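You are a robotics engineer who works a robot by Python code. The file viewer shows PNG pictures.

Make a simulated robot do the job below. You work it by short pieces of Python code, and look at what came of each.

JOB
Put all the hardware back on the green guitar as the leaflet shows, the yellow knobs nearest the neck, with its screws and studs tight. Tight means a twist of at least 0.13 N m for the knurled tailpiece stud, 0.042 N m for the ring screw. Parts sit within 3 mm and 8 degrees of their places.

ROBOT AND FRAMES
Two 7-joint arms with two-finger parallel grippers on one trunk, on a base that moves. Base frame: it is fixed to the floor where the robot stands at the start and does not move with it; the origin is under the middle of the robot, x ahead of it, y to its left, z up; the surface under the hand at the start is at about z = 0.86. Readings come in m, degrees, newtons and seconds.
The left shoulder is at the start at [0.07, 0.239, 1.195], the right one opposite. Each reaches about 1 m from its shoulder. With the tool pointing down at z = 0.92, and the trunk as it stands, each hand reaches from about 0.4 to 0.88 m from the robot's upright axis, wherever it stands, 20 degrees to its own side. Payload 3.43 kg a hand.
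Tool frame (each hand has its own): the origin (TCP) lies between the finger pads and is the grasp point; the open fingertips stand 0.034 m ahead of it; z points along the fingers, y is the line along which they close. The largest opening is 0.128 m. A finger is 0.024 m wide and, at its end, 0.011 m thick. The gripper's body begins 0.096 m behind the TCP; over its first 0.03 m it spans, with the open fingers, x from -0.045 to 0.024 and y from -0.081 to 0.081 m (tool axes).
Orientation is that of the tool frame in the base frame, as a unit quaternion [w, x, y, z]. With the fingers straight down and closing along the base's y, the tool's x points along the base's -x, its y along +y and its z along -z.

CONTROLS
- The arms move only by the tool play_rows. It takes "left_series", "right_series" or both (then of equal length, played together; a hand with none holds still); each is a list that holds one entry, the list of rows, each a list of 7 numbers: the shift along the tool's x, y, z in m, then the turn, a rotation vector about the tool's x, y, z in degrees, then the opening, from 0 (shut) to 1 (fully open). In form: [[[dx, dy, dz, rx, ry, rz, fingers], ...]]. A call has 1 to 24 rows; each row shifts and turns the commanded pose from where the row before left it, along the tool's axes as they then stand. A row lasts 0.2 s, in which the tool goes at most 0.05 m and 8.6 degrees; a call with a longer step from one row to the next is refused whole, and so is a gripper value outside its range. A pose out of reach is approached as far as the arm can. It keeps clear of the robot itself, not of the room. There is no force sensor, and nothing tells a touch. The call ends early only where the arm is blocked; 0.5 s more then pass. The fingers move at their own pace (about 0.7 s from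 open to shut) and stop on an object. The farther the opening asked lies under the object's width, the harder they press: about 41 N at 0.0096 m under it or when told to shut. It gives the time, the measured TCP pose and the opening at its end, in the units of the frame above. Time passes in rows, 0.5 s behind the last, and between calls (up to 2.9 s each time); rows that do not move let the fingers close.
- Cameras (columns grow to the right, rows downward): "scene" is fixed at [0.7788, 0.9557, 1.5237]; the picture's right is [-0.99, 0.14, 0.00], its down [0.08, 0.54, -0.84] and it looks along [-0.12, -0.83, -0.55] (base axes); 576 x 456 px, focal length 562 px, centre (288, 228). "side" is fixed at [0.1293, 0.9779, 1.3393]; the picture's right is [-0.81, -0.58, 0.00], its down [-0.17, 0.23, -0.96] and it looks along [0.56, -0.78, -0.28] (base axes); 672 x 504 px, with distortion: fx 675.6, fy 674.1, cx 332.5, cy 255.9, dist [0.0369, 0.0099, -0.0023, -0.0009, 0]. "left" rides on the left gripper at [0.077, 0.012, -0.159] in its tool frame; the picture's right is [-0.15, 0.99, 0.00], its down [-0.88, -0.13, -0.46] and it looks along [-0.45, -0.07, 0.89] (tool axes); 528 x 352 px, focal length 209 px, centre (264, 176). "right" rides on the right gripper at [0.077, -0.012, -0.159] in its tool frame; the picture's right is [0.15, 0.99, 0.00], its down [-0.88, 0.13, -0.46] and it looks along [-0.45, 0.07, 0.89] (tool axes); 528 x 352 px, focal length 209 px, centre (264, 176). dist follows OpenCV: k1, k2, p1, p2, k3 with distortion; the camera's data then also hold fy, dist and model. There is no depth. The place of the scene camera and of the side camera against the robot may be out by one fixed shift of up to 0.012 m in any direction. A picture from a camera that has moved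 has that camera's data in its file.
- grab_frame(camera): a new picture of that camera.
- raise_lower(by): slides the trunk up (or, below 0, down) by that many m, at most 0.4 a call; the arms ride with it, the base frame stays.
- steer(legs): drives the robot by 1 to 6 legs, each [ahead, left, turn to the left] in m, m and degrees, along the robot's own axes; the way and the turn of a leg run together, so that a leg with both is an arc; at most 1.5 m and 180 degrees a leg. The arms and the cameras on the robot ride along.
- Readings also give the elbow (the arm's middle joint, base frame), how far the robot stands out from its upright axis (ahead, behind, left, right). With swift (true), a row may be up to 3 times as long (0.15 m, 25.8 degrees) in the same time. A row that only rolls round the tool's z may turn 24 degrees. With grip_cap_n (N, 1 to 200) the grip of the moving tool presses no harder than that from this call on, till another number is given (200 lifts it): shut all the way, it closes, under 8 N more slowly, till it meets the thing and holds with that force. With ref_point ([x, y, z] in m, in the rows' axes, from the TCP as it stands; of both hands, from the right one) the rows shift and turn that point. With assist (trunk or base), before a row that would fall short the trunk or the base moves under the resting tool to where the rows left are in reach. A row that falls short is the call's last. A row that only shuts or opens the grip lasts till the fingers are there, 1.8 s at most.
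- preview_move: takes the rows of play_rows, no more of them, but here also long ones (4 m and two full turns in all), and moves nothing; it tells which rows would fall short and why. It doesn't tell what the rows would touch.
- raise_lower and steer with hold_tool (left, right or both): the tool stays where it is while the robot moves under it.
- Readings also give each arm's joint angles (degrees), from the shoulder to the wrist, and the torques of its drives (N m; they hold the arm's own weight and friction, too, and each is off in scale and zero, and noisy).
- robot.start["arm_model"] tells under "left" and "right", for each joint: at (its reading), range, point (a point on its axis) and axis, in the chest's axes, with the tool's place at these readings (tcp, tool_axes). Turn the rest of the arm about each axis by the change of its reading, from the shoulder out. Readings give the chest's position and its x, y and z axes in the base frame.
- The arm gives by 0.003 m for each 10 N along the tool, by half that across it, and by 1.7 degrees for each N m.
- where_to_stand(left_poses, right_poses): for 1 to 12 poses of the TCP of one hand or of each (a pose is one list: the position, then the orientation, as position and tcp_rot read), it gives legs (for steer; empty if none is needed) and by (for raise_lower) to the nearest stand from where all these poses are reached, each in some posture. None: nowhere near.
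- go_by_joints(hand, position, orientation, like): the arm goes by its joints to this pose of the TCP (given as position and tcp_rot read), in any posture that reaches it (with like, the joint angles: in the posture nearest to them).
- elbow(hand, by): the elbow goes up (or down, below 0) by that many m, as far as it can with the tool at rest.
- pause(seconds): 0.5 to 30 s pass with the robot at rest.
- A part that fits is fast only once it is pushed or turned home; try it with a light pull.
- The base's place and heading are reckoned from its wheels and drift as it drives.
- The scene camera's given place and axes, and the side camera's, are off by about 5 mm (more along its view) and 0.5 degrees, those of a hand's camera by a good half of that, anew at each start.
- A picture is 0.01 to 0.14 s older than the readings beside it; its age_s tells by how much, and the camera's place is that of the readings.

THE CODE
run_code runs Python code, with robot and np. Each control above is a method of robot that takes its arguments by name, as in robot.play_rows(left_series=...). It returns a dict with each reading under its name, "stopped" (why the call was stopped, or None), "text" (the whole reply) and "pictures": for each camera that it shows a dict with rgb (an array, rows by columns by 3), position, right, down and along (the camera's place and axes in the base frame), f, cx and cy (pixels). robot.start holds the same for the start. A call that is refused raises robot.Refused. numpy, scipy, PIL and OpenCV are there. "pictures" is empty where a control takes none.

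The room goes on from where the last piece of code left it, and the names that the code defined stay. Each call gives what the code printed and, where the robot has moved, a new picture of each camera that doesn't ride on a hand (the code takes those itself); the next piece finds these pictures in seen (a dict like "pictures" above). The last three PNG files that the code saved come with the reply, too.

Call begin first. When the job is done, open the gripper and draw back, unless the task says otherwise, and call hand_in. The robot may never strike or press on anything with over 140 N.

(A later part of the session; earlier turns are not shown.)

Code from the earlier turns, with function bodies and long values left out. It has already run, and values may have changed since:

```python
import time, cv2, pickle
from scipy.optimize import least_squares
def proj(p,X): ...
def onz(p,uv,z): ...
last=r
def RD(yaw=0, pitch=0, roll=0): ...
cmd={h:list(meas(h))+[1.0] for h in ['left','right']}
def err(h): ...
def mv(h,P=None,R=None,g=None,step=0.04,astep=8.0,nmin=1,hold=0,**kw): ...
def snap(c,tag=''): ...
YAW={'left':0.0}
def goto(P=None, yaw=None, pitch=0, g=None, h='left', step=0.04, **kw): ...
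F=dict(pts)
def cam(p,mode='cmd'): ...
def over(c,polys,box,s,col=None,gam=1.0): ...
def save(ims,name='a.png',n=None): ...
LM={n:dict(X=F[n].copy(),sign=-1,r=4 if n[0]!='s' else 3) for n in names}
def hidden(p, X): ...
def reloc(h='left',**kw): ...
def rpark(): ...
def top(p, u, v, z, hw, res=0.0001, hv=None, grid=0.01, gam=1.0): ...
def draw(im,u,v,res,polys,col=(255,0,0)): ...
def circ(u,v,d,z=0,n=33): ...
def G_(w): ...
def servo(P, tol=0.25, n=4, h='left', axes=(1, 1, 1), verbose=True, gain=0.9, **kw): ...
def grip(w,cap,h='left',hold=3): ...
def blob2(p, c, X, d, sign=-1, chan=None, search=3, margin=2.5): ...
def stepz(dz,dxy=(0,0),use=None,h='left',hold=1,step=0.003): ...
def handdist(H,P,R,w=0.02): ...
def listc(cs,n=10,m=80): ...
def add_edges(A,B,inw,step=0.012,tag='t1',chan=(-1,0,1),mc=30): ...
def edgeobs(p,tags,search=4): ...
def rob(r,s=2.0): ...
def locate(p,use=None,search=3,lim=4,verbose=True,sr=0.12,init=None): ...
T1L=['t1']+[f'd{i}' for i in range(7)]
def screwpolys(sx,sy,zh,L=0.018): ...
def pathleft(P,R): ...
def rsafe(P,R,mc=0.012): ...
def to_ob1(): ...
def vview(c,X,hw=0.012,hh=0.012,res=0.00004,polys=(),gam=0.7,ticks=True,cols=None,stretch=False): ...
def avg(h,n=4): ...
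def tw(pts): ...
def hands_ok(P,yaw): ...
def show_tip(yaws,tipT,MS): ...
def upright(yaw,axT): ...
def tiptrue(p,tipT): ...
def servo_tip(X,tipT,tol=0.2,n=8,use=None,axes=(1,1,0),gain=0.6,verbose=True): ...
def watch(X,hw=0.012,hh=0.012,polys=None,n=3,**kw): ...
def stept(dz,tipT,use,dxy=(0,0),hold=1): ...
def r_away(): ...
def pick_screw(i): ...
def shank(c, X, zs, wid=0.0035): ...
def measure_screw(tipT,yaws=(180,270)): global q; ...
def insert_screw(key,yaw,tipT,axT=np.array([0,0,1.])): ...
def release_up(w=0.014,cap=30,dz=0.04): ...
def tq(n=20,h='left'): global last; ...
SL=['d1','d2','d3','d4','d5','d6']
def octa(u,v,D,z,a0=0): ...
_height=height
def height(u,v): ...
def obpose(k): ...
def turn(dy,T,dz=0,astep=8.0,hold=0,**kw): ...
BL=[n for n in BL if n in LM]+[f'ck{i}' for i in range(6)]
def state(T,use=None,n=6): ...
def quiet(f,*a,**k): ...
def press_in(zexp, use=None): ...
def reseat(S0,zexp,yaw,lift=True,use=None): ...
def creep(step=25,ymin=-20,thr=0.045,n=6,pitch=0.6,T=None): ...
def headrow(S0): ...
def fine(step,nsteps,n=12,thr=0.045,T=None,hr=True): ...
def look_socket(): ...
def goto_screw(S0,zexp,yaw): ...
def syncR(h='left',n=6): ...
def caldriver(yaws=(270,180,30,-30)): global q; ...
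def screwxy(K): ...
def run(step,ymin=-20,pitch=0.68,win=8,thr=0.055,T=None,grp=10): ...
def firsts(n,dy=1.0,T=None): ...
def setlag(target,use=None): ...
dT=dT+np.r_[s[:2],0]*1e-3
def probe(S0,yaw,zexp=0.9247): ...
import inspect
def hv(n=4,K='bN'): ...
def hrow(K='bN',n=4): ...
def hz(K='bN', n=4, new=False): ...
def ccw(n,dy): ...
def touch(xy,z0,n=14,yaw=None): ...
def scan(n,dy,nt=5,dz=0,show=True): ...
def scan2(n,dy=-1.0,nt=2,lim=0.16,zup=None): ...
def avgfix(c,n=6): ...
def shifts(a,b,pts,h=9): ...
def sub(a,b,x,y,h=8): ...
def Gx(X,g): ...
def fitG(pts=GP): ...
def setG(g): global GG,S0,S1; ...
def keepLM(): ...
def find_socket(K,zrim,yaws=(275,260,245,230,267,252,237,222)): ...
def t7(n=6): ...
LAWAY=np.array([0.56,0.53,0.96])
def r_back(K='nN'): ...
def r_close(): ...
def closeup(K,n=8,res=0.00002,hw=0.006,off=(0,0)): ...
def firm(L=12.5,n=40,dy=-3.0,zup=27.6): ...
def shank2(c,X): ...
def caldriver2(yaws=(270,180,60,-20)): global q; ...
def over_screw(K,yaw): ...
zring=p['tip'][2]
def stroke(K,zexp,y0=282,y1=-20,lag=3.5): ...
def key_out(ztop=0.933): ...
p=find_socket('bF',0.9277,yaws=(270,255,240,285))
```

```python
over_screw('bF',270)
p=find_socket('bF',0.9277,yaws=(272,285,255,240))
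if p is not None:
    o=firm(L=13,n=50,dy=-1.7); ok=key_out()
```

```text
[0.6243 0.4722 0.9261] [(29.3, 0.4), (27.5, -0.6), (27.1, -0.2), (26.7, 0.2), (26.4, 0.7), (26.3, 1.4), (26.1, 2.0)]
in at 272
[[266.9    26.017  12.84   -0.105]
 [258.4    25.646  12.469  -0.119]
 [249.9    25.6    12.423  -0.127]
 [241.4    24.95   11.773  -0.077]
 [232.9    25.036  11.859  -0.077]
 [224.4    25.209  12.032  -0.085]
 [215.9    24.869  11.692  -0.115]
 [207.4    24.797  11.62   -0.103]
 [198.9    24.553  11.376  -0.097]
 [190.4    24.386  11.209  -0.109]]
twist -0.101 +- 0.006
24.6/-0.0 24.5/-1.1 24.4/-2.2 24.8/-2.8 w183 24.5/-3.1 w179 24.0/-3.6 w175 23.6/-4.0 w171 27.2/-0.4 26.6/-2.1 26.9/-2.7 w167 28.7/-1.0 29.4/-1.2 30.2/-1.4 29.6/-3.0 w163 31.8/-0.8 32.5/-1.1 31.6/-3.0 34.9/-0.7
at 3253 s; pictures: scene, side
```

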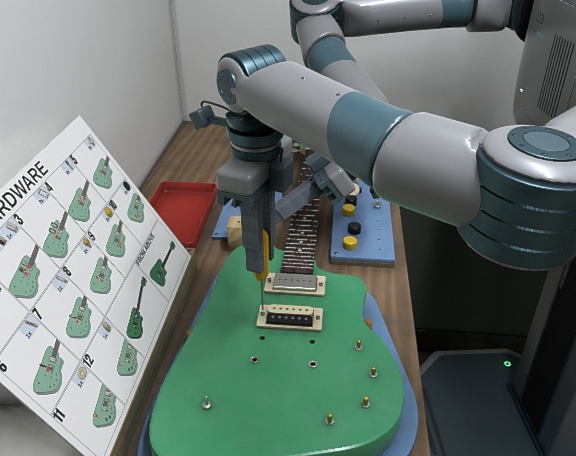

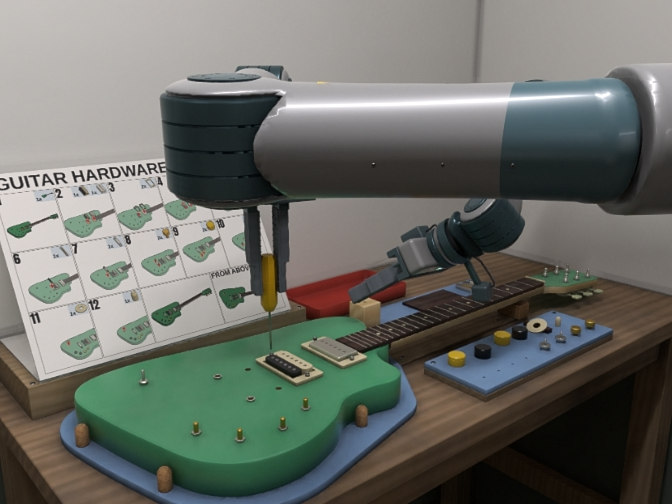

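```python
mv('left',cmd['left'][0]+[0,0,0.012],step=0.006)
s=caldriver2((180,270,60,-20)); dT[:2]+=0.7*s[:2]*1e-3; print(dT)
goto(LAWAY-RD(180)@dT,180); r_away(); g=fitG()
over_screw('nF',270)
p=touch(F['nF'][:2]+[0.0002,0.012],0.928,yaw=270); zring=p['tip'][2]; dT[2]+=zring-0.9244; zring=0.9244; print(dT)
p=touch(F['nF'][:2]+[0.0028,0],0.934,yaw=270); print('head above ring',p['tip'][2]-zring)
```

```text
180 -0.3 65; 270 0.14 43; 60 0.02 47; -20 0.78 49; corr [-0.53 -0.03  0.08] [-0.1   0.16  0.11 -0.17]
[-0.0008 -0.0003  0.121 ]
G [ 0.496  0.513 -0.255] n 17 res 0.088
[0.6234 0.4045 0.9227] [(25.1, 0.3), (24.9, 0.9), (23.3, 0.1), (22.9, 0.5), (22.9, 1.3), (22.7, 1.9), (22.7, 2.7)]
[-0.0008 -0.0003  0.1193]
[0.627  0.3927 0.9313] [(33.3, 0.1), (32.9, 0.5), (31.9, 0.3), (31.3, 0.5), (31.5, 1.5), (31.3, 2.1)]
head above ring 0.00688481929624829
at 3302 s; pictures: scene, side, a.png
```

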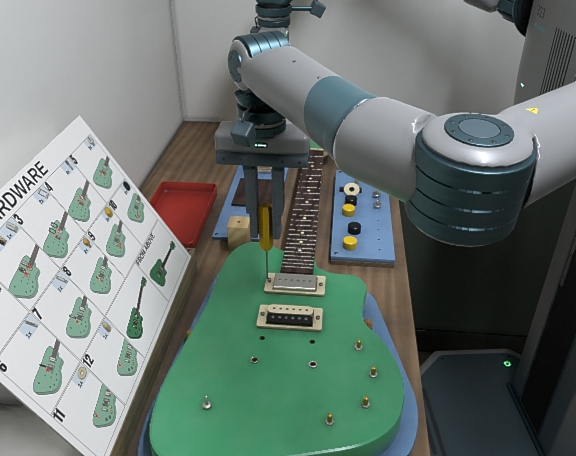

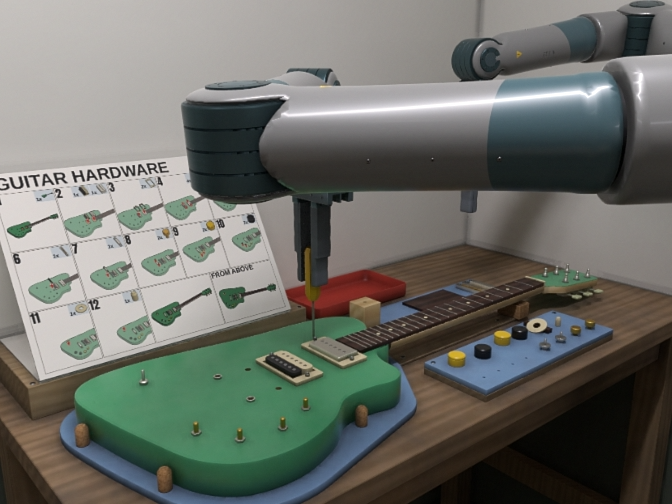

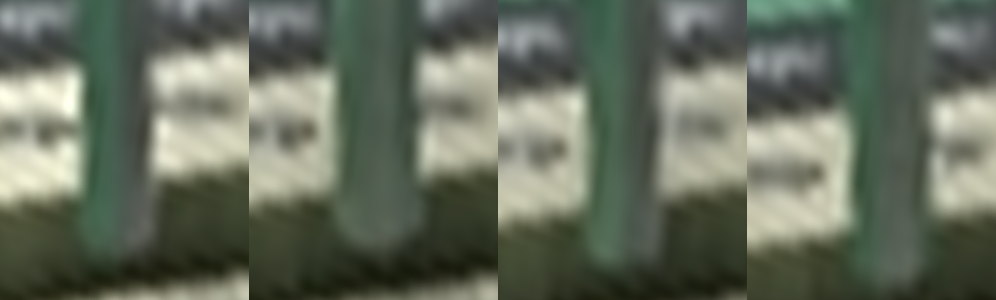

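```python
for z in (0.9285,0.9280,0.9274,0.9269,0.9263):
    stroke('nF',z,y0=285,y1=-15)
over_screw('nF',270); p=touch(F['nF'][:2]+[0.0028,0],0.932,yaw=270); print('head above ring',p['tip'][2]-zring)
```

```text
seated [0.6238 0.3923 0.9289] [0.1 0.5 1.3] turned 10
[(200, 29.8, 4.7, -0.1), (125, 29.3, 4.3, -0.08), (50, 29.7, 4.9, 0.01), (-15, 29.0, 4.3, -0.0)]
32.3/2.2 32.3/1.2 33.1/1.0 
seated [0.624  0.3923 0.9286] [0.4 0.1 1.5] turned 0
[(210, 29.2, 4.3, 0.09), (135, 28.9, 4.1, 0.04), (60, 27.9, 3.3, 0.05), (-15, 28.7, 4.2, -0.03)]
32.5/2.8 
not seated
[(140, 29.8, 3.4, -0.04), (65, 28.5, 2.3, 0.04), (-10, 29.6, 3.4, 0.05), (-15, 29.4, 3.2, -0.07)]
31.7/1.3 33.0/1.6 
not seated
[(140, 28.2, 2.4, -0.01), (65, 26.9, 1.3, -0.03), (-10, 28.1, 2.6, -0.02), (-15, 27.5, 2.1, 0.05)]
30.7/2.0 31.6/2.0 
seated [0.6239 0.3923 0.9268] [ 0.3 -0.1  1.4] turned 10
[(200, 27.7, 4.6, -0.04), (125, 26.9, 3.9, 0.03), (50, 27.3, 4.5, -0.04), (-15, 27.1, 4.4, -0.02)]
27.7/-0.2 27.7/-1.1 28.0/-1.9 32.4/1.5 
[0.6269 0.3927 0.9282] [(30.5, 0.1), (29.2, -0.4), (28.4, -0.4), (28.4, 0.4), (28.5, 1.3), (28.3, 1.9), (28.2, 2.6)]
head above ring 0.003837107439918608
at 3456 s; pictures: scene, side
```

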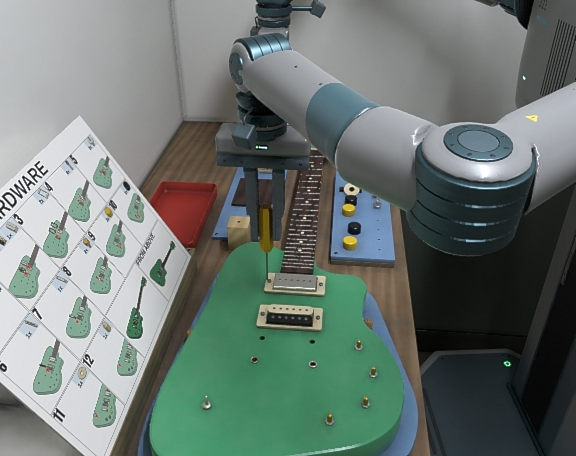

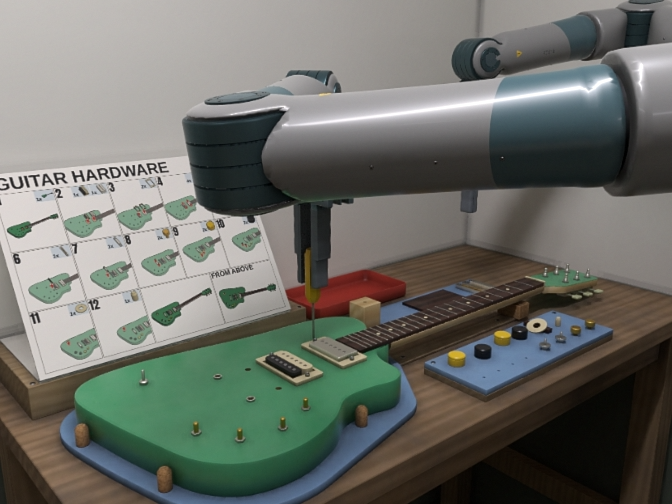

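```python
p=find_socket('nF',0.9282,yaws=(285,270,255,240))
if p is not None:
    o=firm(L=12,n=60,dy=-2.5); ok=key_out()
```

```text
[0.624  0.3924 0.9274] [(29.2, -0.2), (29.0, 0.4), (28.2, 0.4), (27.5, 0.5), (27.5, 1.3), (27.4, 2.0)]
[0.6236 0.3922 0.9268] [(30.0, 0.6), (28.9, 0.3), (27.7, -0.1), (27.3, 0.3), (27.2, 1.0), (26.9, 1.5), (26.8, 2.2)]
in at 270
[[262.5    25.995  12.423   0.011]
 [250.     26.186  12.614   0.039]
 [237.5    27.468  13.896  -0.043]
 [225.     26.872  13.3    -0.045]
 [212.5    26.946  13.373  -0.013]
 [200.     27.03   13.458  -0.015]
 [187.5    27.044  13.472  -0.029]
 [175.     26.901  13.329  -0.029]
 [162.5    27.116  13.544   0.005]
 [150.     27.234  13.662  -0.025]
 [137.5    26.804  13.231  -0.071]
 [125.     26.604  13.032  -0.107]]
twist -0.027 +- 0.008
28.8/1.7 30.3/2.2 29.9/0.8 31.0/1.0 31.9/0.8 34.1/2.1
at 3523 s; pictures: scene, side
```

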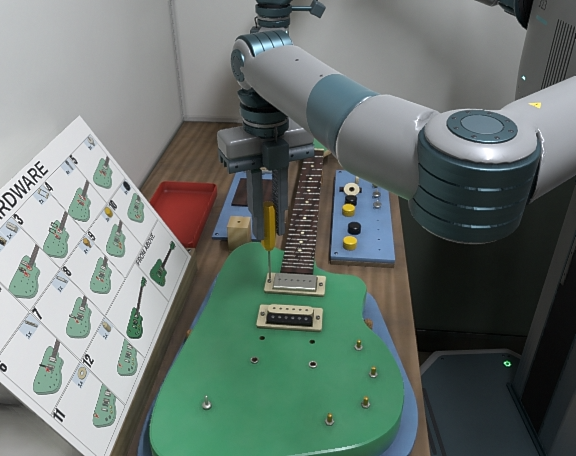

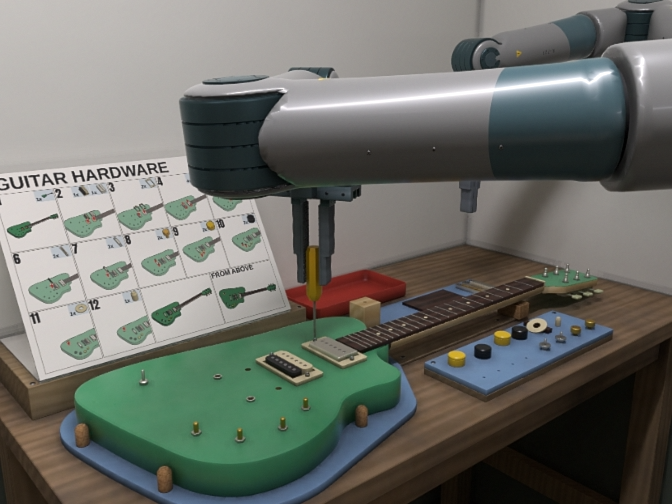

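```python
over_screw('nF',270)
p=find_socket('nF',0.9280,yaws=(245,260,275,230))
if p is not None:
    o=firm(L=12,n=40,dy=-1.7); ok=key_out()
```

```text
[0.6239 0.3918 0.9278] [(29.8, 0.6), (29.1, 0.7), (27.9, 0.3), (27.7, 0.9), (27.8, 1.8), (27.8, 2.6)]
[0.6239 0.3925 0.9256] [(28.4, 0.0), (27.7, 0.1), (27.1, 0.3), (26.2, 0.2), (25.9, 0.7), (25.6, 1.2), (25.6, 2.0)]
in at 260
[[254.9    25.304  11.698  -0.081]
 [246.4    26.395  12.79   -0.037]
 [237.9    27.359  13.753  -0.069]
 [229.4    27.038  13.433  -0.065]
 [220.9    26.646  13.04   -0.055]
 [212.4    26.892  13.287  -0.067]
 [203.9    26.772  13.166  -0.073]
 [195.4    26.814  13.208  -0.077]]
twist -0.066 +- 0.008
27.1/-0.3 27.2/-1.2 27.3/-2.1 27.7/-2.7 w188 31.3/0.9 31.8/0.4 33.2/0.9
at 3581 s; pictures: scene, side
```

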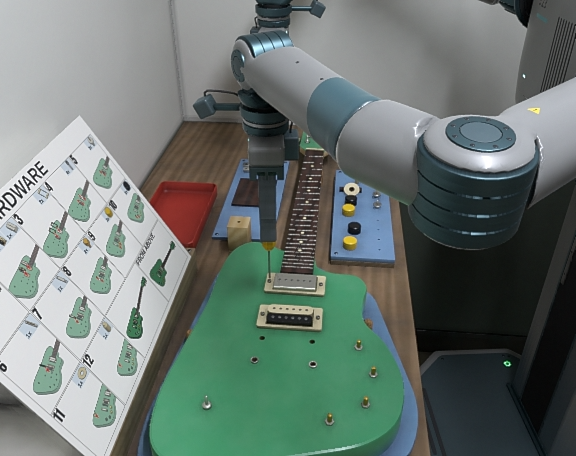

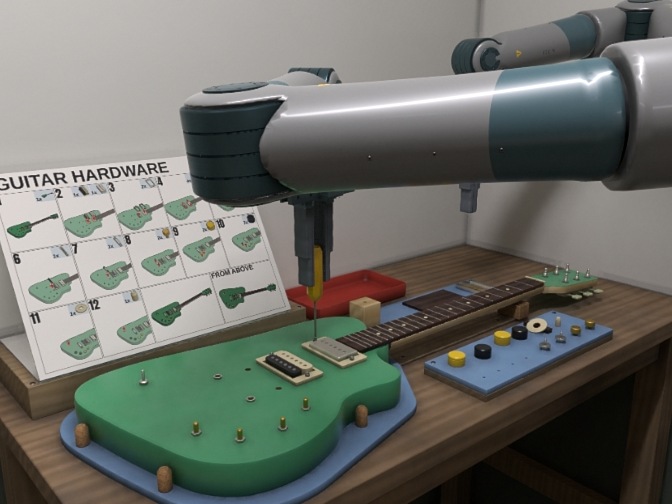

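```python
over_screw('nF',260)
p=find_socket('nF',0.9280,yaws=(260,275,245,230))
if p is not None:
    o=firm(L=14.5,n=40,dy=-1.7); ok=key_out()
over_screw('bN',270)
p=touch(F['bN'][:2]+[-0.0028,0],0.932,yaw=270); zrim=p['tip'][2]
p=find_socket('bN',zrim,yaws=(265,250,280,235))
if p is not None:
    o=firm(L=12.5,n=40,dy=-1.7); ok=key_out()
```

```text
[0.6239 0.3923 0.9256] [(27.9, -0.5), (27.0, -0.6), (26.9, 0.1), (26.5, 0.5), (26.4, 1.2), (26.1, 1.7), (25.6, 2.0)]
in at 260
[[254.9    25.387  14.163  -0.107]
 [246.4    26.395  15.17   -0.125]
 [237.9    27.097  15.873  -0.095]
 [229.4    26.563  15.339  -0.107]
 [220.9    26.483  15.259  -0.079]
 [212.4    26.727  15.503  -0.099]
 [203.9    26.792  15.568  -0.069]
 [195.4    26.818  15.594  -0.093]]
twist -0.097 +- 0.008
27.5/0.2 29.1/0.8 30.1/0.8 31.1/0.8 31.9/0.6 33.1/0.8 
[0.5366 0.4722 0.9302] [(31.3, 0.1), (30.9, 0.5), (30.1, 0.5), (30.2, 1.4), (30.2, 2.2)]
[0.5393 0.4721 0.9289] [(32.0, 0.6), (32.3, 1.6), (30.8, 0.9), (29.8, 0.7), (29.4, 1.2), (28.9, 1.5), (28.9, 2.2)]
in at 265
[[259.9    27.023  11.027  -0.045]
 [251.4    26.413  10.417  -0.063]
 [242.9    26.217  10.221  -0.061]
 [234.4    26.193  10.197  -0.095]
 [225.9    26.041  10.045  -0.079]
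 [217.4    26.155  10.159  -0.075]
 [208.9    26.175  10.179  -0.117]
 [200.4    26.227  10.231  -0.067]]
twist -0.075 +- 0.008
26.6/-0.1 26.6/-1.1 26.5/-2.2 26.7/-3.0 w193 29.8/0.1 30.4/-0.3 31.3/-0.5 32.0/-0.7 33.4/-0.3
at 3682 s; pictures: scene, side
```

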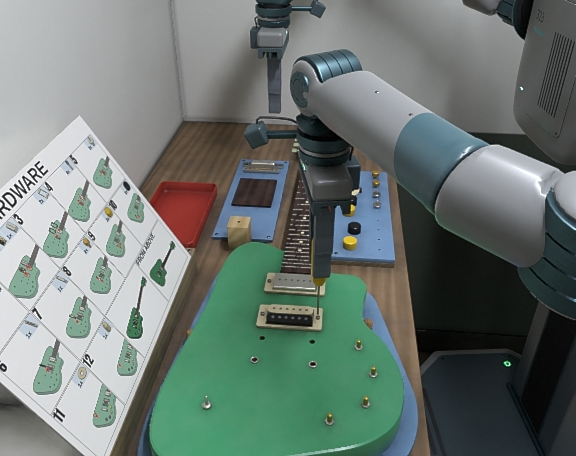

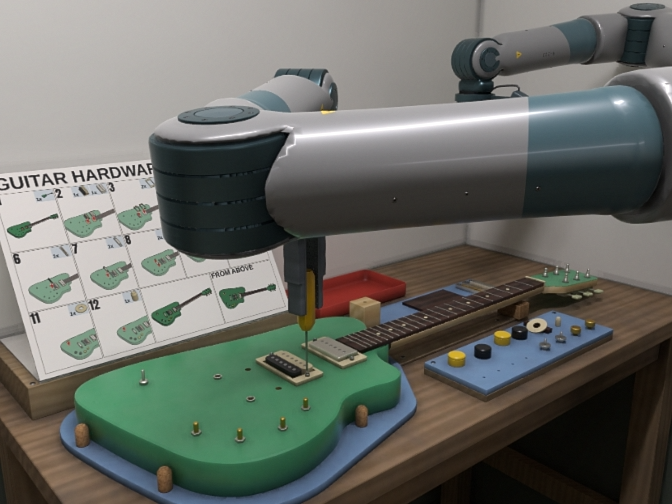

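```python
dT[2]=0.1205
mv('left',cmd['left'][0]+[0,0,0.025],step=0.01)
BH=np.array([0.7058,0.2117,0.924])
P=BH+[0,0,0.035]-RD(247.5)@dT; print(hands_ok(P,247.5)); goto(P,247.5); p=reloc(use=SL)
mv('left',BH+[0,0,0.015]-RD(247.5)@dT,step=0.008,hold=1); p=avg('left',4); locate(p,use=SL); t=tiptrue(p,dT); print(t)
im=top(p,BH[0],BH[1],BH[2],0.03,0.0001); draw(im,BH[0],BH[1],0.0001,[circ(BH[0],BH[1],0.005),[onz(cam(p),proj(cam(p),t)[0],BH[2])]])
save([im,np.uint8(p['rgb'])])
```

```text
0.06185676266042342
locate: too few ['d4']
locate: too few ['d4']
[0.705  0.2123 0.9398]
at 3687 s; pictures: scene, side, a.png
```

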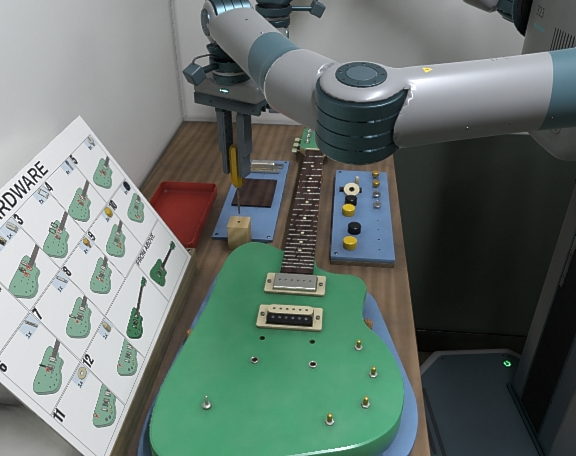

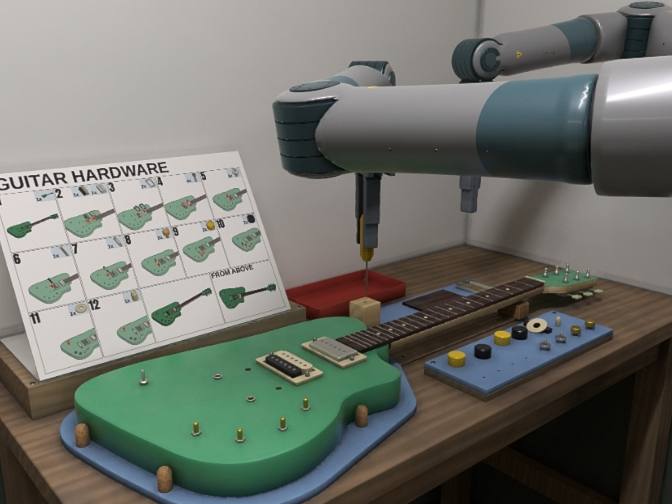

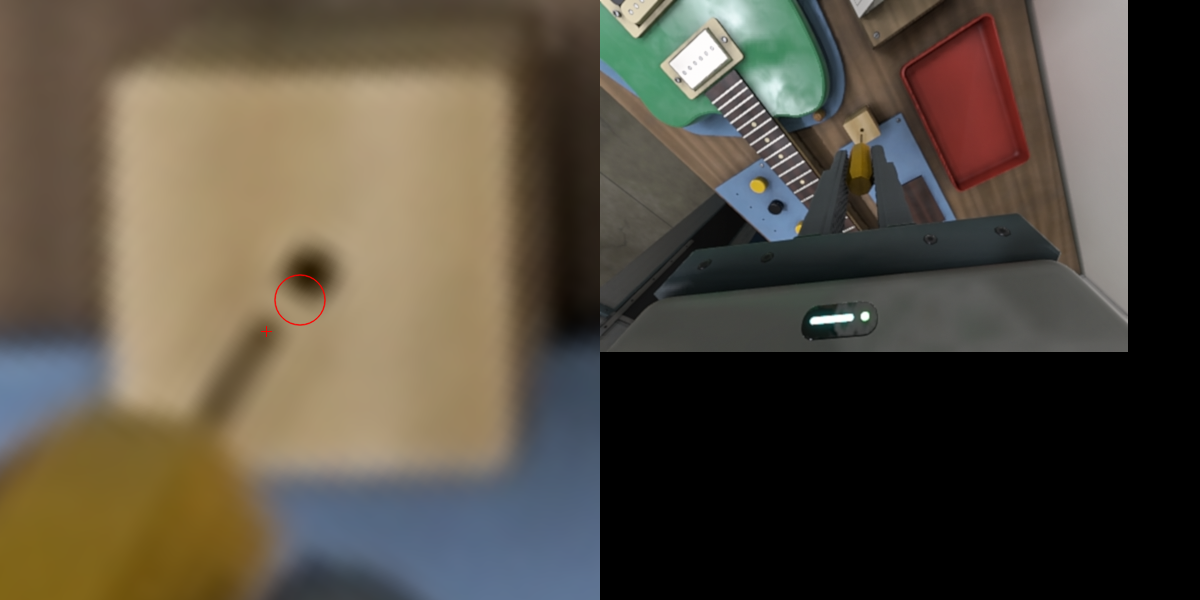

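```python
print(SL); UB=['d2','d3','d4','d5','d6']+['ck%d'%i for i in range(6)]
p=avg('left',4); print(locate(p,use=UB,search=5,lim=7,init=[0,-2,0,0,0,0.2])); t=tiptrue(p,dT); print(t,(p['tcp'][0]-p['cmd'][0])*1000)
c=cam(p); b=blob2(p,c,BH,0.005,sign=-1,search=5,margin=1.8); print(b,onz(c,b[0],0.924))
save([over(c,[[LM[n]['X']] for n in UB]+[[t],[BH]],(40,0,340,200),3.5)])
```

```text
['d1', 'd2', 'd3', 'd4', 'd5', 'd6']
dev [-1.    0.86  1.32  0.13  0.06 -0.32] n 7 0 res 0.25  ['ck0']
[-1.001   0.8555  1.3242  0.1346  0.0576 -0.3166]
[0.7047 0.2128 0.9403] [-1.7175  0.4092  1.53  ]
(array([262.0369, 130.1937]), np.float64(-137.10078465637568), np.float64(2.4219075676301305), np.float64(155.93637795702676), np.float64(0.004378860491175709)) [0.7064 0.2147 0.924 ]
at 3687 s; pictures: a.png
```

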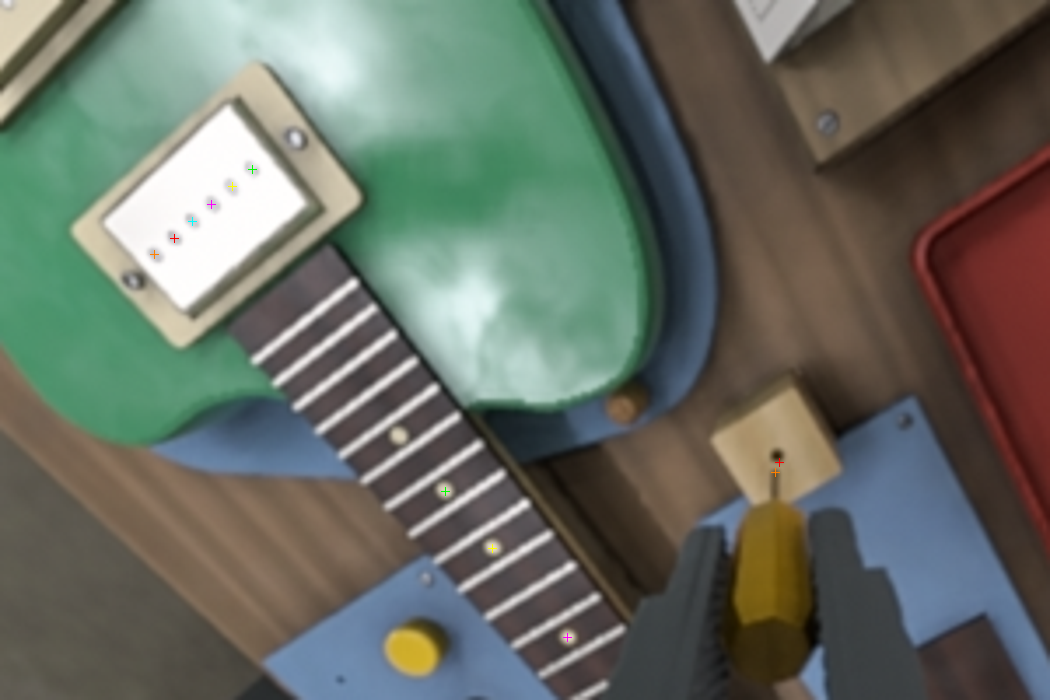

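```python
obs=[(c,b[0])]
for yaw in (180,110,20):
    P=BH+[0,0,0.02]-RD(yaw)@dT; d=hands_ok(P,yaw); print('hands',round(d,3))
    if d<0.02: continue
    goto(P,yaw); mv('left',hold=1); p=avg('left',4); locate(p,use=UB+['d1'],search=4,lim=6)
    if not p['ok']: continue
    c=cam(p); b=blob2(p,c,BH+[0,0,-0.005],0.005,sign=-1,search=5,margin=1.8); print(b[1:3],onz(c,b[0],0.924)); obs.append((c,b[0]))
def tri2(obs,X0):
    s=least_squares(lambda x: np.concatenate([proj(c,x*1e-3)[0]-uv for c,uv in obs]),np.array(X0)*1e3); print('res',s.fun.round(2)); return s.x*1e-3
BH2=tri2(obs,BH); print(BH2)
```

```text
hands 0.038
dev [-1.46  0.38  1.84  0.03  0.05  0.07] n 4 0 res 0.07  []
(np.float64(-147.0905746982123), np.float64(1.8827185623603722)) [0.7069 0.2135 0.924 ]
hands 0.016
hands 0.016
res [-0.  0. -0. -0.]
[0.7058 0.2138 0.9197]
at 3689 s; pictures: scene, side
```

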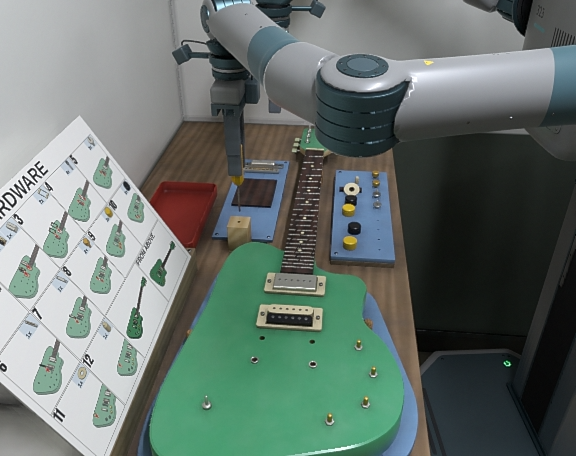

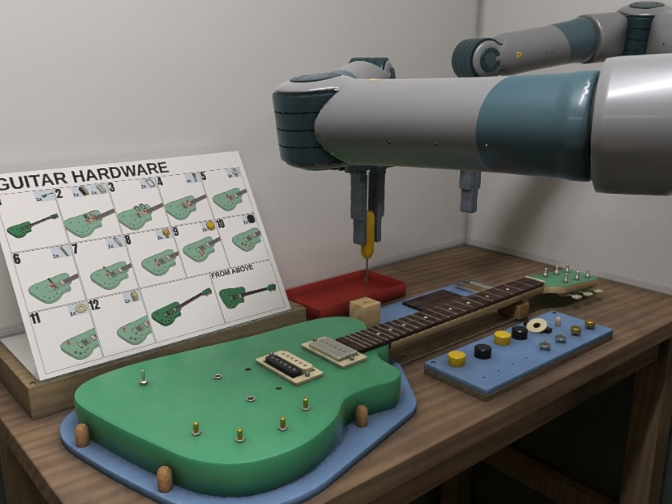

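```python
UB2=UB+['d1']; reloc(use=UB2)
mv('left',BH2+[0,0,0.005]-cmd['left'][1]@dT,step=0.006,hold=1); servo_tip(BH2+[0,0,0.005],dT,use=UB2,tol=0.25)
for k in range(10):
    p=stept(-1.5,dT,UB2)
    if p['lag'][2]>2.0: break
```

```text
dev [-1.28  0.4   2.03  0.04  0.05  0.04] n 5 0 res 0.1  []
[ 0.18  0.18 -0.  ] 
tip [0.7058 0.2137 0.9235] lag [ 0.03 -0.11  0.27] w 0.0227
tip [0.7053 0.2137 0.9222] lag [-0.49 -0.04  0.5 ] w 0.0227
tip [0.7058 0.2132 0.9208] lag [-0.02 -0.61  0.66] w 0.0227
tip [0.7061 0.2139 0.9184] lag [ 0.31  0.08 -0.23] w 0.0227
tip [0.7055 0.2139 0.9174] lag [-0.3   0.11  0.2 ] w 0.0227
tip [0.7059 0.2132 0.916 ] lag [ 0.08 -0.55  0.36] w 0.0227
tip [0.7063 0.2138 0.9151] lag [ 0.5  -0.01  0.91] w 0.0227
tip [0.7061 0.2132 0.9129] lag [ 0.25 -0.61  0.24] w 0.0227
tip [0.7055 0.2133 0.9116] lag [-0.32 -0.44  0.44] w 0.0227
tip [0.706  0.2137 0.9105] lag [ 0.16 -0.08  0.8 ] w 0.0227
at 3696 s; pictures: scene, side
```

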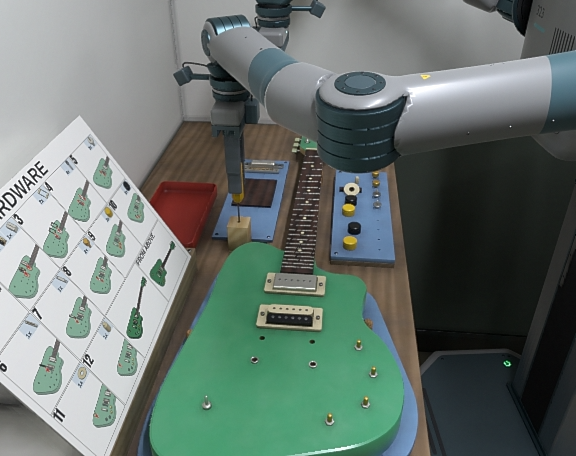

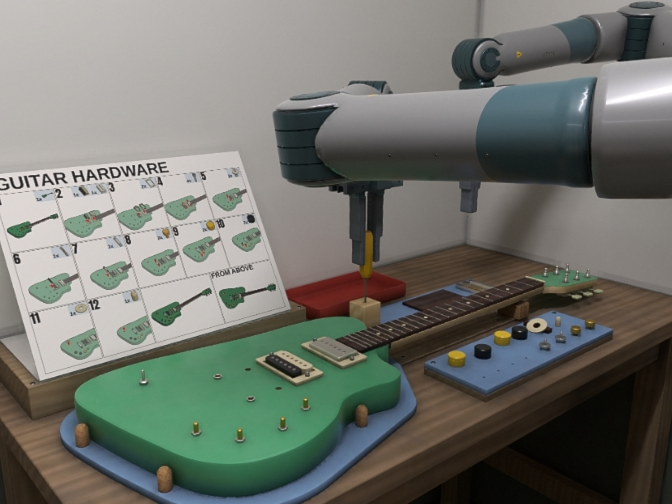

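```python
turn(247.5-YAW['left'],dT,hold=1)
for dz in [-4]*9+[-2]*3+[-1]*9:
    p=stept(dz,dT,UB2)
    if p['lag'][2]>2.0 and p.get('ok'): break
print(err('left'))
```

```text
tip [0.7059 0.2136 0.9055] lag [ 0.08 -0.21 -0.22] w 0.0227
tip [0.7056 0.2139 0.9021] lag [-0.21  0.15  0.38] w 0.0227
tip [0.7056 0.2142 0.8982] lag [-0.2   0.45  0.51] w 0.0227
tip [0.7051 0.2144 0.8937] lag [-0.76  0.67  0.03] w 0.0227
tip [0.7056 0.2139 0.8907] lag [-0.23  0.09  1.03] w 0.0227
tip [0.7055 0.2133 0.8862] lag [-0.36 -0.49  0.53] w 0.0227
tip [0.7051 0.2138 0.8819] lag [-0.7   0.02  0.18] w 0.0227
tip [0.7054 0.2133 0.8778] lag [-0.39 -0.52  0.08] w 0.0227
tip [0.7058 0.2139 0.8741] lag [-0.04  0.13  0.41] w 0.0227
tip [0.7056 0.2141 0.8727] lag [-0.24  0.34  0.99] w 0.0227
tip [0.7052 0.2133 0.8702] lag [-0.64 -0.45  0.51] w 0.0227
tip [0.7055 0.2137 0.868 ] lag [-0.3  -0.12  0.32] w 0.0227
tip [0.705  0.2133 0.8674] lag [-0.78 -0.45  0.7 ] w 0.0227
tip [0.7051 0.2134 0.8673] lag [-0.68 -0.32  1.64] w 0.0227
tip [0.7051 0.2134 0.8672] lag [-0.72 -0.33  2.55] w 0.0227
(array([-1.7083, -0.9313,  2.8534]), array([-0.075 ,  0.0866, -0.4799]))
at 3709 s; pictures: scene, side
```

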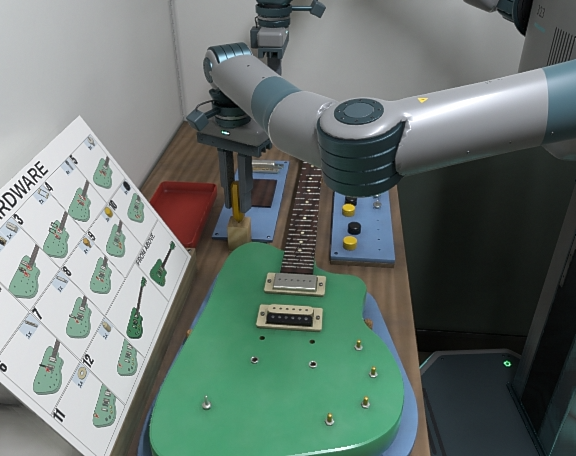

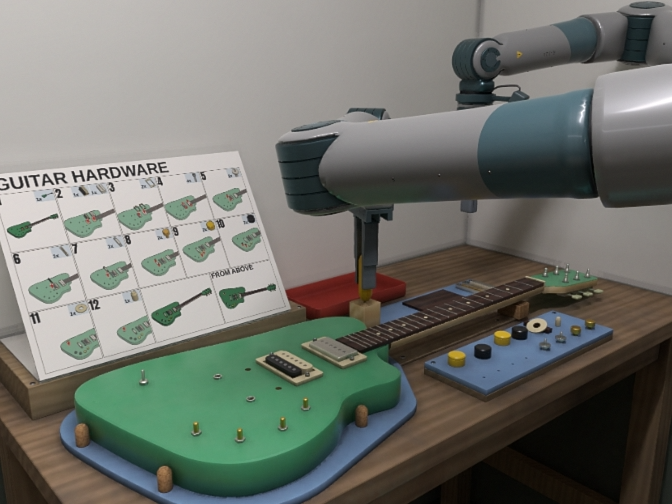

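```python
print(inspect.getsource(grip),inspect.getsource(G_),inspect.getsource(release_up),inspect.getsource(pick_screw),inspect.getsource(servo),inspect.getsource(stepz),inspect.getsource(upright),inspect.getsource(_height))
mv('left',cmd['left'][0]+[0,0,0.0017],hold=1)
grip(0.045,41); mv('left',cmd['left'][0]+[0,0,0.085],step=0.02)
height=_height
print(last['left_gripper_width'],cmd['left'][0])
```

```text
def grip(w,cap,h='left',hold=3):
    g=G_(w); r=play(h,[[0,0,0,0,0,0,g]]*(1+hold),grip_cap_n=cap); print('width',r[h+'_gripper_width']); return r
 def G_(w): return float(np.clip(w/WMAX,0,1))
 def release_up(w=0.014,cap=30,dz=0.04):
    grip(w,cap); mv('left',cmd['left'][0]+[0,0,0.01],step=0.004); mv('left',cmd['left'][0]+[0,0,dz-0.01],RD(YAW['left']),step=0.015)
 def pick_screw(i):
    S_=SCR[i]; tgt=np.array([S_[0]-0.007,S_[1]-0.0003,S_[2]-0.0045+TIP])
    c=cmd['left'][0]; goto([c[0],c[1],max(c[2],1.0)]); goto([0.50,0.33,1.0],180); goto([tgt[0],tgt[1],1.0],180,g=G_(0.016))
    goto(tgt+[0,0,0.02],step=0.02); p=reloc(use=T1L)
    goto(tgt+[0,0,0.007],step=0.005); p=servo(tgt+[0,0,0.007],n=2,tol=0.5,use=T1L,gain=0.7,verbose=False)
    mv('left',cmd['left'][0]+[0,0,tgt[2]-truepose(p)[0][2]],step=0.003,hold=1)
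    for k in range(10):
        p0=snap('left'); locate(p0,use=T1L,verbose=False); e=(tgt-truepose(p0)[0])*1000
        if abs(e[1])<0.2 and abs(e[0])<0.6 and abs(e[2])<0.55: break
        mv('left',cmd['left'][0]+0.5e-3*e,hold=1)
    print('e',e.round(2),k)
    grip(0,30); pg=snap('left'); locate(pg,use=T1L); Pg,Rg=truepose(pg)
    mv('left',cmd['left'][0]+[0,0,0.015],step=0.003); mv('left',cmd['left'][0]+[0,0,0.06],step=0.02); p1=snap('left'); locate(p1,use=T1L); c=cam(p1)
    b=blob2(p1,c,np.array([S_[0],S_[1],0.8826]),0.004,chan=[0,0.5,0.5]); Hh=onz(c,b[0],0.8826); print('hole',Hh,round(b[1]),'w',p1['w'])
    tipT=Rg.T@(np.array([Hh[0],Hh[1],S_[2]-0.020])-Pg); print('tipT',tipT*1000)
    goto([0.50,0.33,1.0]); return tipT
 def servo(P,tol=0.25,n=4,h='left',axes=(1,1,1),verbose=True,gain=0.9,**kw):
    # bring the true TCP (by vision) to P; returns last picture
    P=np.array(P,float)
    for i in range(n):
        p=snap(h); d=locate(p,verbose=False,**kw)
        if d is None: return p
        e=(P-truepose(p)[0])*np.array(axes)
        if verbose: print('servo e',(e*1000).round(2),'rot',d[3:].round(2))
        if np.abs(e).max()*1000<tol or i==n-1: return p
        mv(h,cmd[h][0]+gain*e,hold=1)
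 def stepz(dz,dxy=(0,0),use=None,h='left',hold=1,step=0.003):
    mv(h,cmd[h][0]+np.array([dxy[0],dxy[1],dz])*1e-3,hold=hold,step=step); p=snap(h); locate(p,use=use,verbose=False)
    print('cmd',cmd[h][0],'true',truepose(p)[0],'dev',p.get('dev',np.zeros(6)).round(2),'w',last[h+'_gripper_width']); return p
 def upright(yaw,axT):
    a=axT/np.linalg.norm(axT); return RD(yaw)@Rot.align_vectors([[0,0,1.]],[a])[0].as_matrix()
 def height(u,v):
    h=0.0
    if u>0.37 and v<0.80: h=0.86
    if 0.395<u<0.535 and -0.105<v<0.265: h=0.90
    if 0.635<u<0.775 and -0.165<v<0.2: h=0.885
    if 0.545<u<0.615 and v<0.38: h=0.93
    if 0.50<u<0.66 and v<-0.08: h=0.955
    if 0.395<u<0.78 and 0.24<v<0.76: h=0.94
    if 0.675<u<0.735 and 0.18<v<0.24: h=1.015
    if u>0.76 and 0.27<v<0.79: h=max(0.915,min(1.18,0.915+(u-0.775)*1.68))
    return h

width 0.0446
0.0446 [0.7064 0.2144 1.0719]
at 3713 s; pictures: scene, side
```

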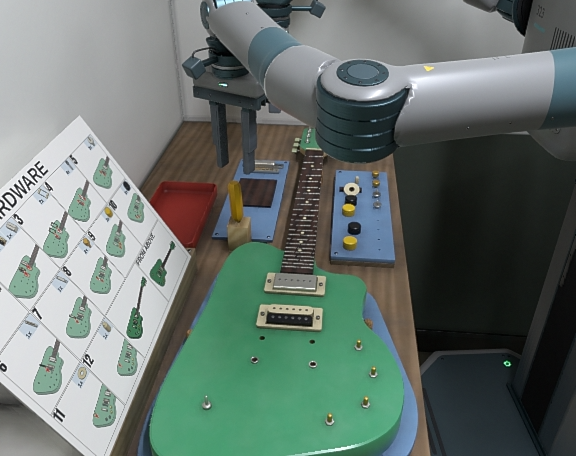

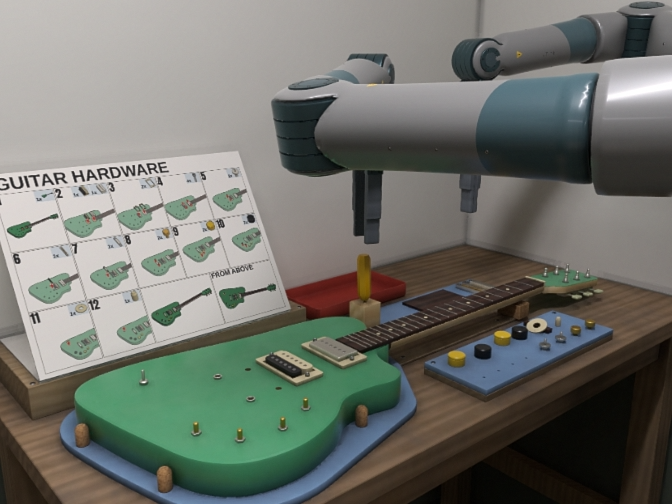

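```python
goto([0.60,0.36,1.07],180); rpark()
goto([0.50,0.25,1.03],180,g=G_(0.06))
TV=[]
for (u,v,z,yaw) in [(0.45,0.10,0.965,180),(0.45,0.02,0.965,180),(0.45,-0.03,0.965,135),(0.45,0.06,0.965,90),(0.47,0.14,0.965,90),(0.48,0.10,0.965,0),(0.48,0.0,0.965,0)]:
    try: goto([u,v,z],yaw)
    except RuntimeError as e: print(str(e)[:200]); continue
    mv('left',hold=1); p=avg('left',4); locate(p,use=T1L); TV.append(p)
    if p['ok']: cmd['left'][0]=cmd['left'][0]+p['dev'][:3]*1e-3
save([top(p,0.46,0.03,0.893,0.05,0.0004,hv=0.13) for p in TV])
```

```text
dev [-2.37  0.71  0.79 -0.1  -0.23  0.15] n 2 75 res 0.16 0.15 []
dev [ 0.3  -0.59  0.19 -0.16 -0.18  0.16] n 3 75 res 0.19 0.18 ['d2']
dev [ 0.12 -0.48  0.24  0.05  0.13 -0.06] n 4 53 res 0.24 0.13 ['d0']
dev [-0.3   0.9   1.21 -0.22 -0.01  0.16] n 3 23 res 0.13 0.12 []
dev [-0.52  0.15 -1.28 -0.29 -0.08  0.2 ] n 3 38 res 0.08 0.1 []
dev [ 1.07  0.56  0.34  0.22  0.23 -0.11] n 0 75 res  0.07 []
dev [-0.3  -0.02  0.42  0.22  0.18 -0.07] n 0 76 res  0.08 []
at 3738 s; pictures: scene, side, a.png
```

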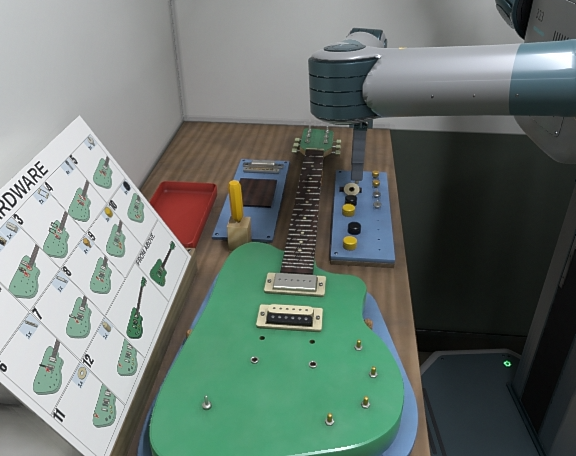

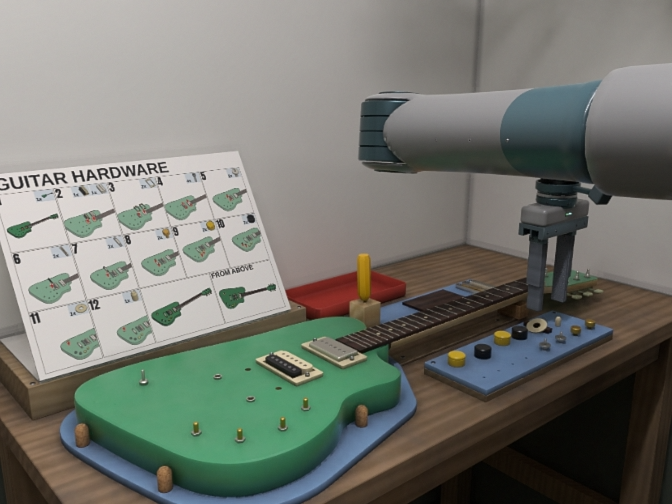

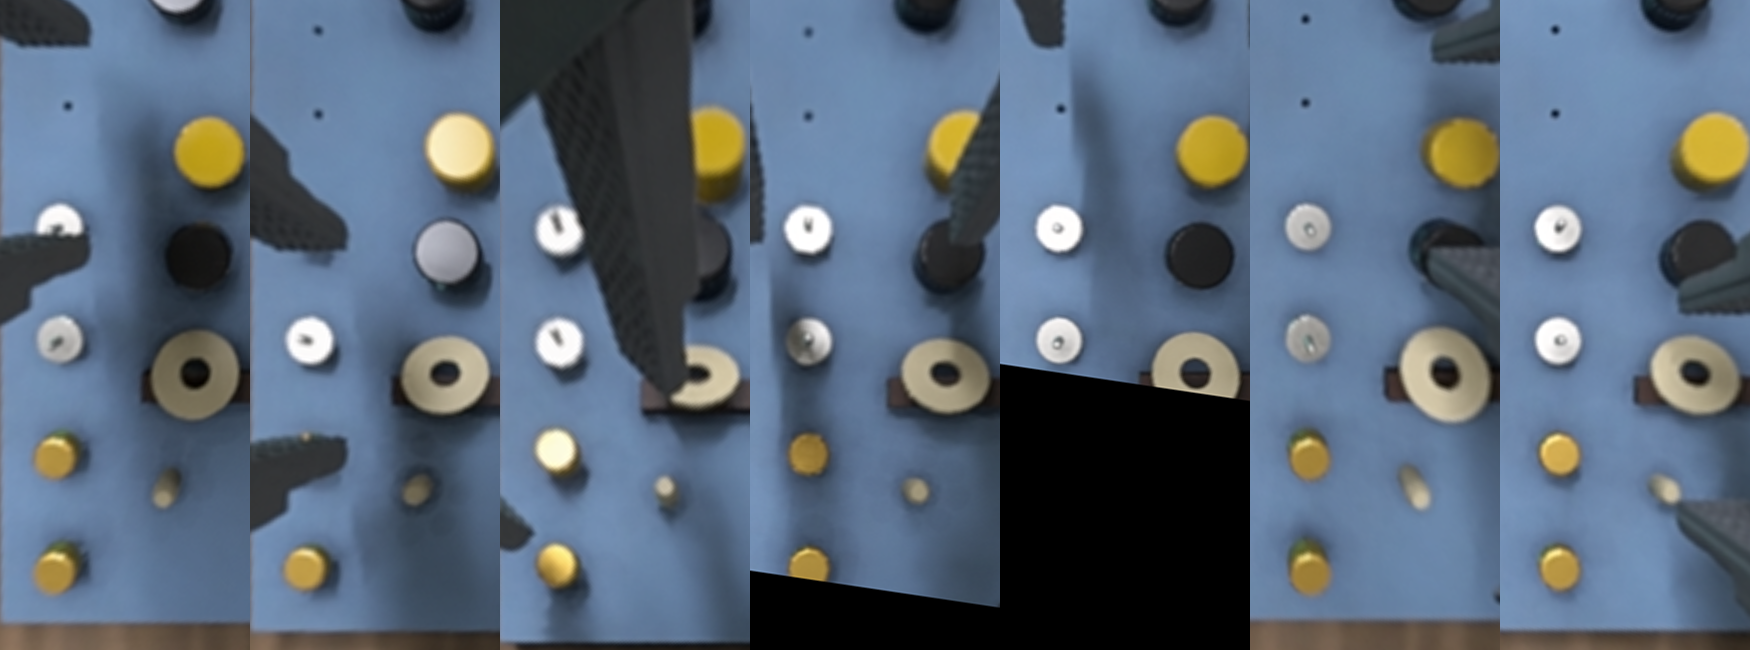

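```python
def fitdisc(c,X,r,chan=(1,0,0),rng=0.003,sign=1,z=None):
    # centre and radius of a bright disc at height X[2], by its edge
    X=np.array(X,float); res=0.0001
    for it in range(2):
        im=top(c,X[0],X[1],X[2],r+rng+0.002,res).astype(np.float32)@np.array(chan,np.float32)*sign; im=cv2.GaussianBlur(im,(0,0),2); H=im.shape[0]; pts=[]
        for t in np.arange(0,360,6):
            rr=np.arange(r-rng,r+rng,res/2); x=H/2-0.5+rr*np.cos(np.radians(t))/res; y=H/2-0.5-rr*np.sin(np.radians(t))/res
            g=cv2.remap(im,x[None].astype(np.float32),y[None].astype(np.float32),cv2.INTER_LINEAR)[0]; d=-np.gradient(g); i=np.argmax(d)
            if d[i]>0.8 and 0<i<len(d)-1: pts.append((rr[i]*np.cos(np.radians(t)),rr[i]*np.sin(np.radians(t))))
        pts=np.array(pts)*1000
        if len(pts)<20: return None
        s=least_squares(lambda x: np.hypot(pts[:,0]-x[0],pts[:,1]-x[1])-x[2],[0,0,r*1000],loss='cauchy',f_scale=0.15); X[:2]+=s.x[:2]*1e-3; r=s.x[2]*1e-3; rng=0.0015
    return X,r,np.median(np.abs(s.fun))
def tridisc(views,X,r,**kw):
    obs=[];rs=[]
    for p in views:
        c=cam(p); uv=proj(c,np.array(X))[0]
        if not(15<uv[0]<513 and 15<uv[1]<240) or any(hidden(p,np.array(X)+d) for d in np.array([[1,0,0],[-1,0,0],[0,1,0],[0,-1,0]])*r): continue
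        f=fitdisc(c,X,r,**kw)
        if f is not None and f[2]<0.25: obs.append((c,proj(c,f[0])[0])); rs.append(f[1]*2000)
    Y=tri2(obs,X); print(Y,'dia',np.round(rs,1)); return Y
POST=[tridisc(TV,[0.4333,v,0.892],0.009) for v in (0.0685,0.0237)]
STUD=[tridisc(TV,[0.4334,v,0.896],0.0075) for v in (-0.0208,-0.0654)]
ims=[]
for X in POST+STUD:
    best=sorted([p for p in TV if not hidden(p,X) and 10<proj(cam(p),X)[0][0]<518 and 10<proj(cam(p),X)[0][1]<240],key=lambda p: (cam(p)['position']-X)[2]/np.linalg.norm(cam(p)['position']-X))[0]
    d=cam(best)['position']-X; print(np.degrees(np.arcsin(d[2]/np.linalg.norm(d))).round()); ims.append(vview(cam(best),X,0.018,0.02,0.0001)[0])
save(ims)
```

```text
res [-0.08 -0.03  0.12  0.17 -0.08  0.03 -0.09  0.02]
[0.4334 0.0687 0.8914] dia [18.5 18.2 17.9 18.1]
res [ 0.1  -0.09  0.07 -0.04  0.    0.04 -0.05  0.05  0.12  0.16 -0.08  0.05 -0.07 -0.05]
[0.4335 0.0237 0.8916] dia [18.1 18.3 18.7 18.2 17.9 17.8 18. ]
res [-0.11  0.01  0.04 -0.07 -0.01  0.19 -0.1  -0.05 -0.16  0.09]
[ 0.4335 -0.0213  0.8969] dia [15.4 15.1 14.8 15.4 15. ]
res [ 0.06 -0.23 -0.16  0.23  0.03 -0.26 -0.12  0.26]
[ 0.4337 -0.0659  0.8979] dia [16.3 15.4 15.8 15.3]
53.0
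60.0
58.0
51.0
at 3738 s; pictures: a.png
```

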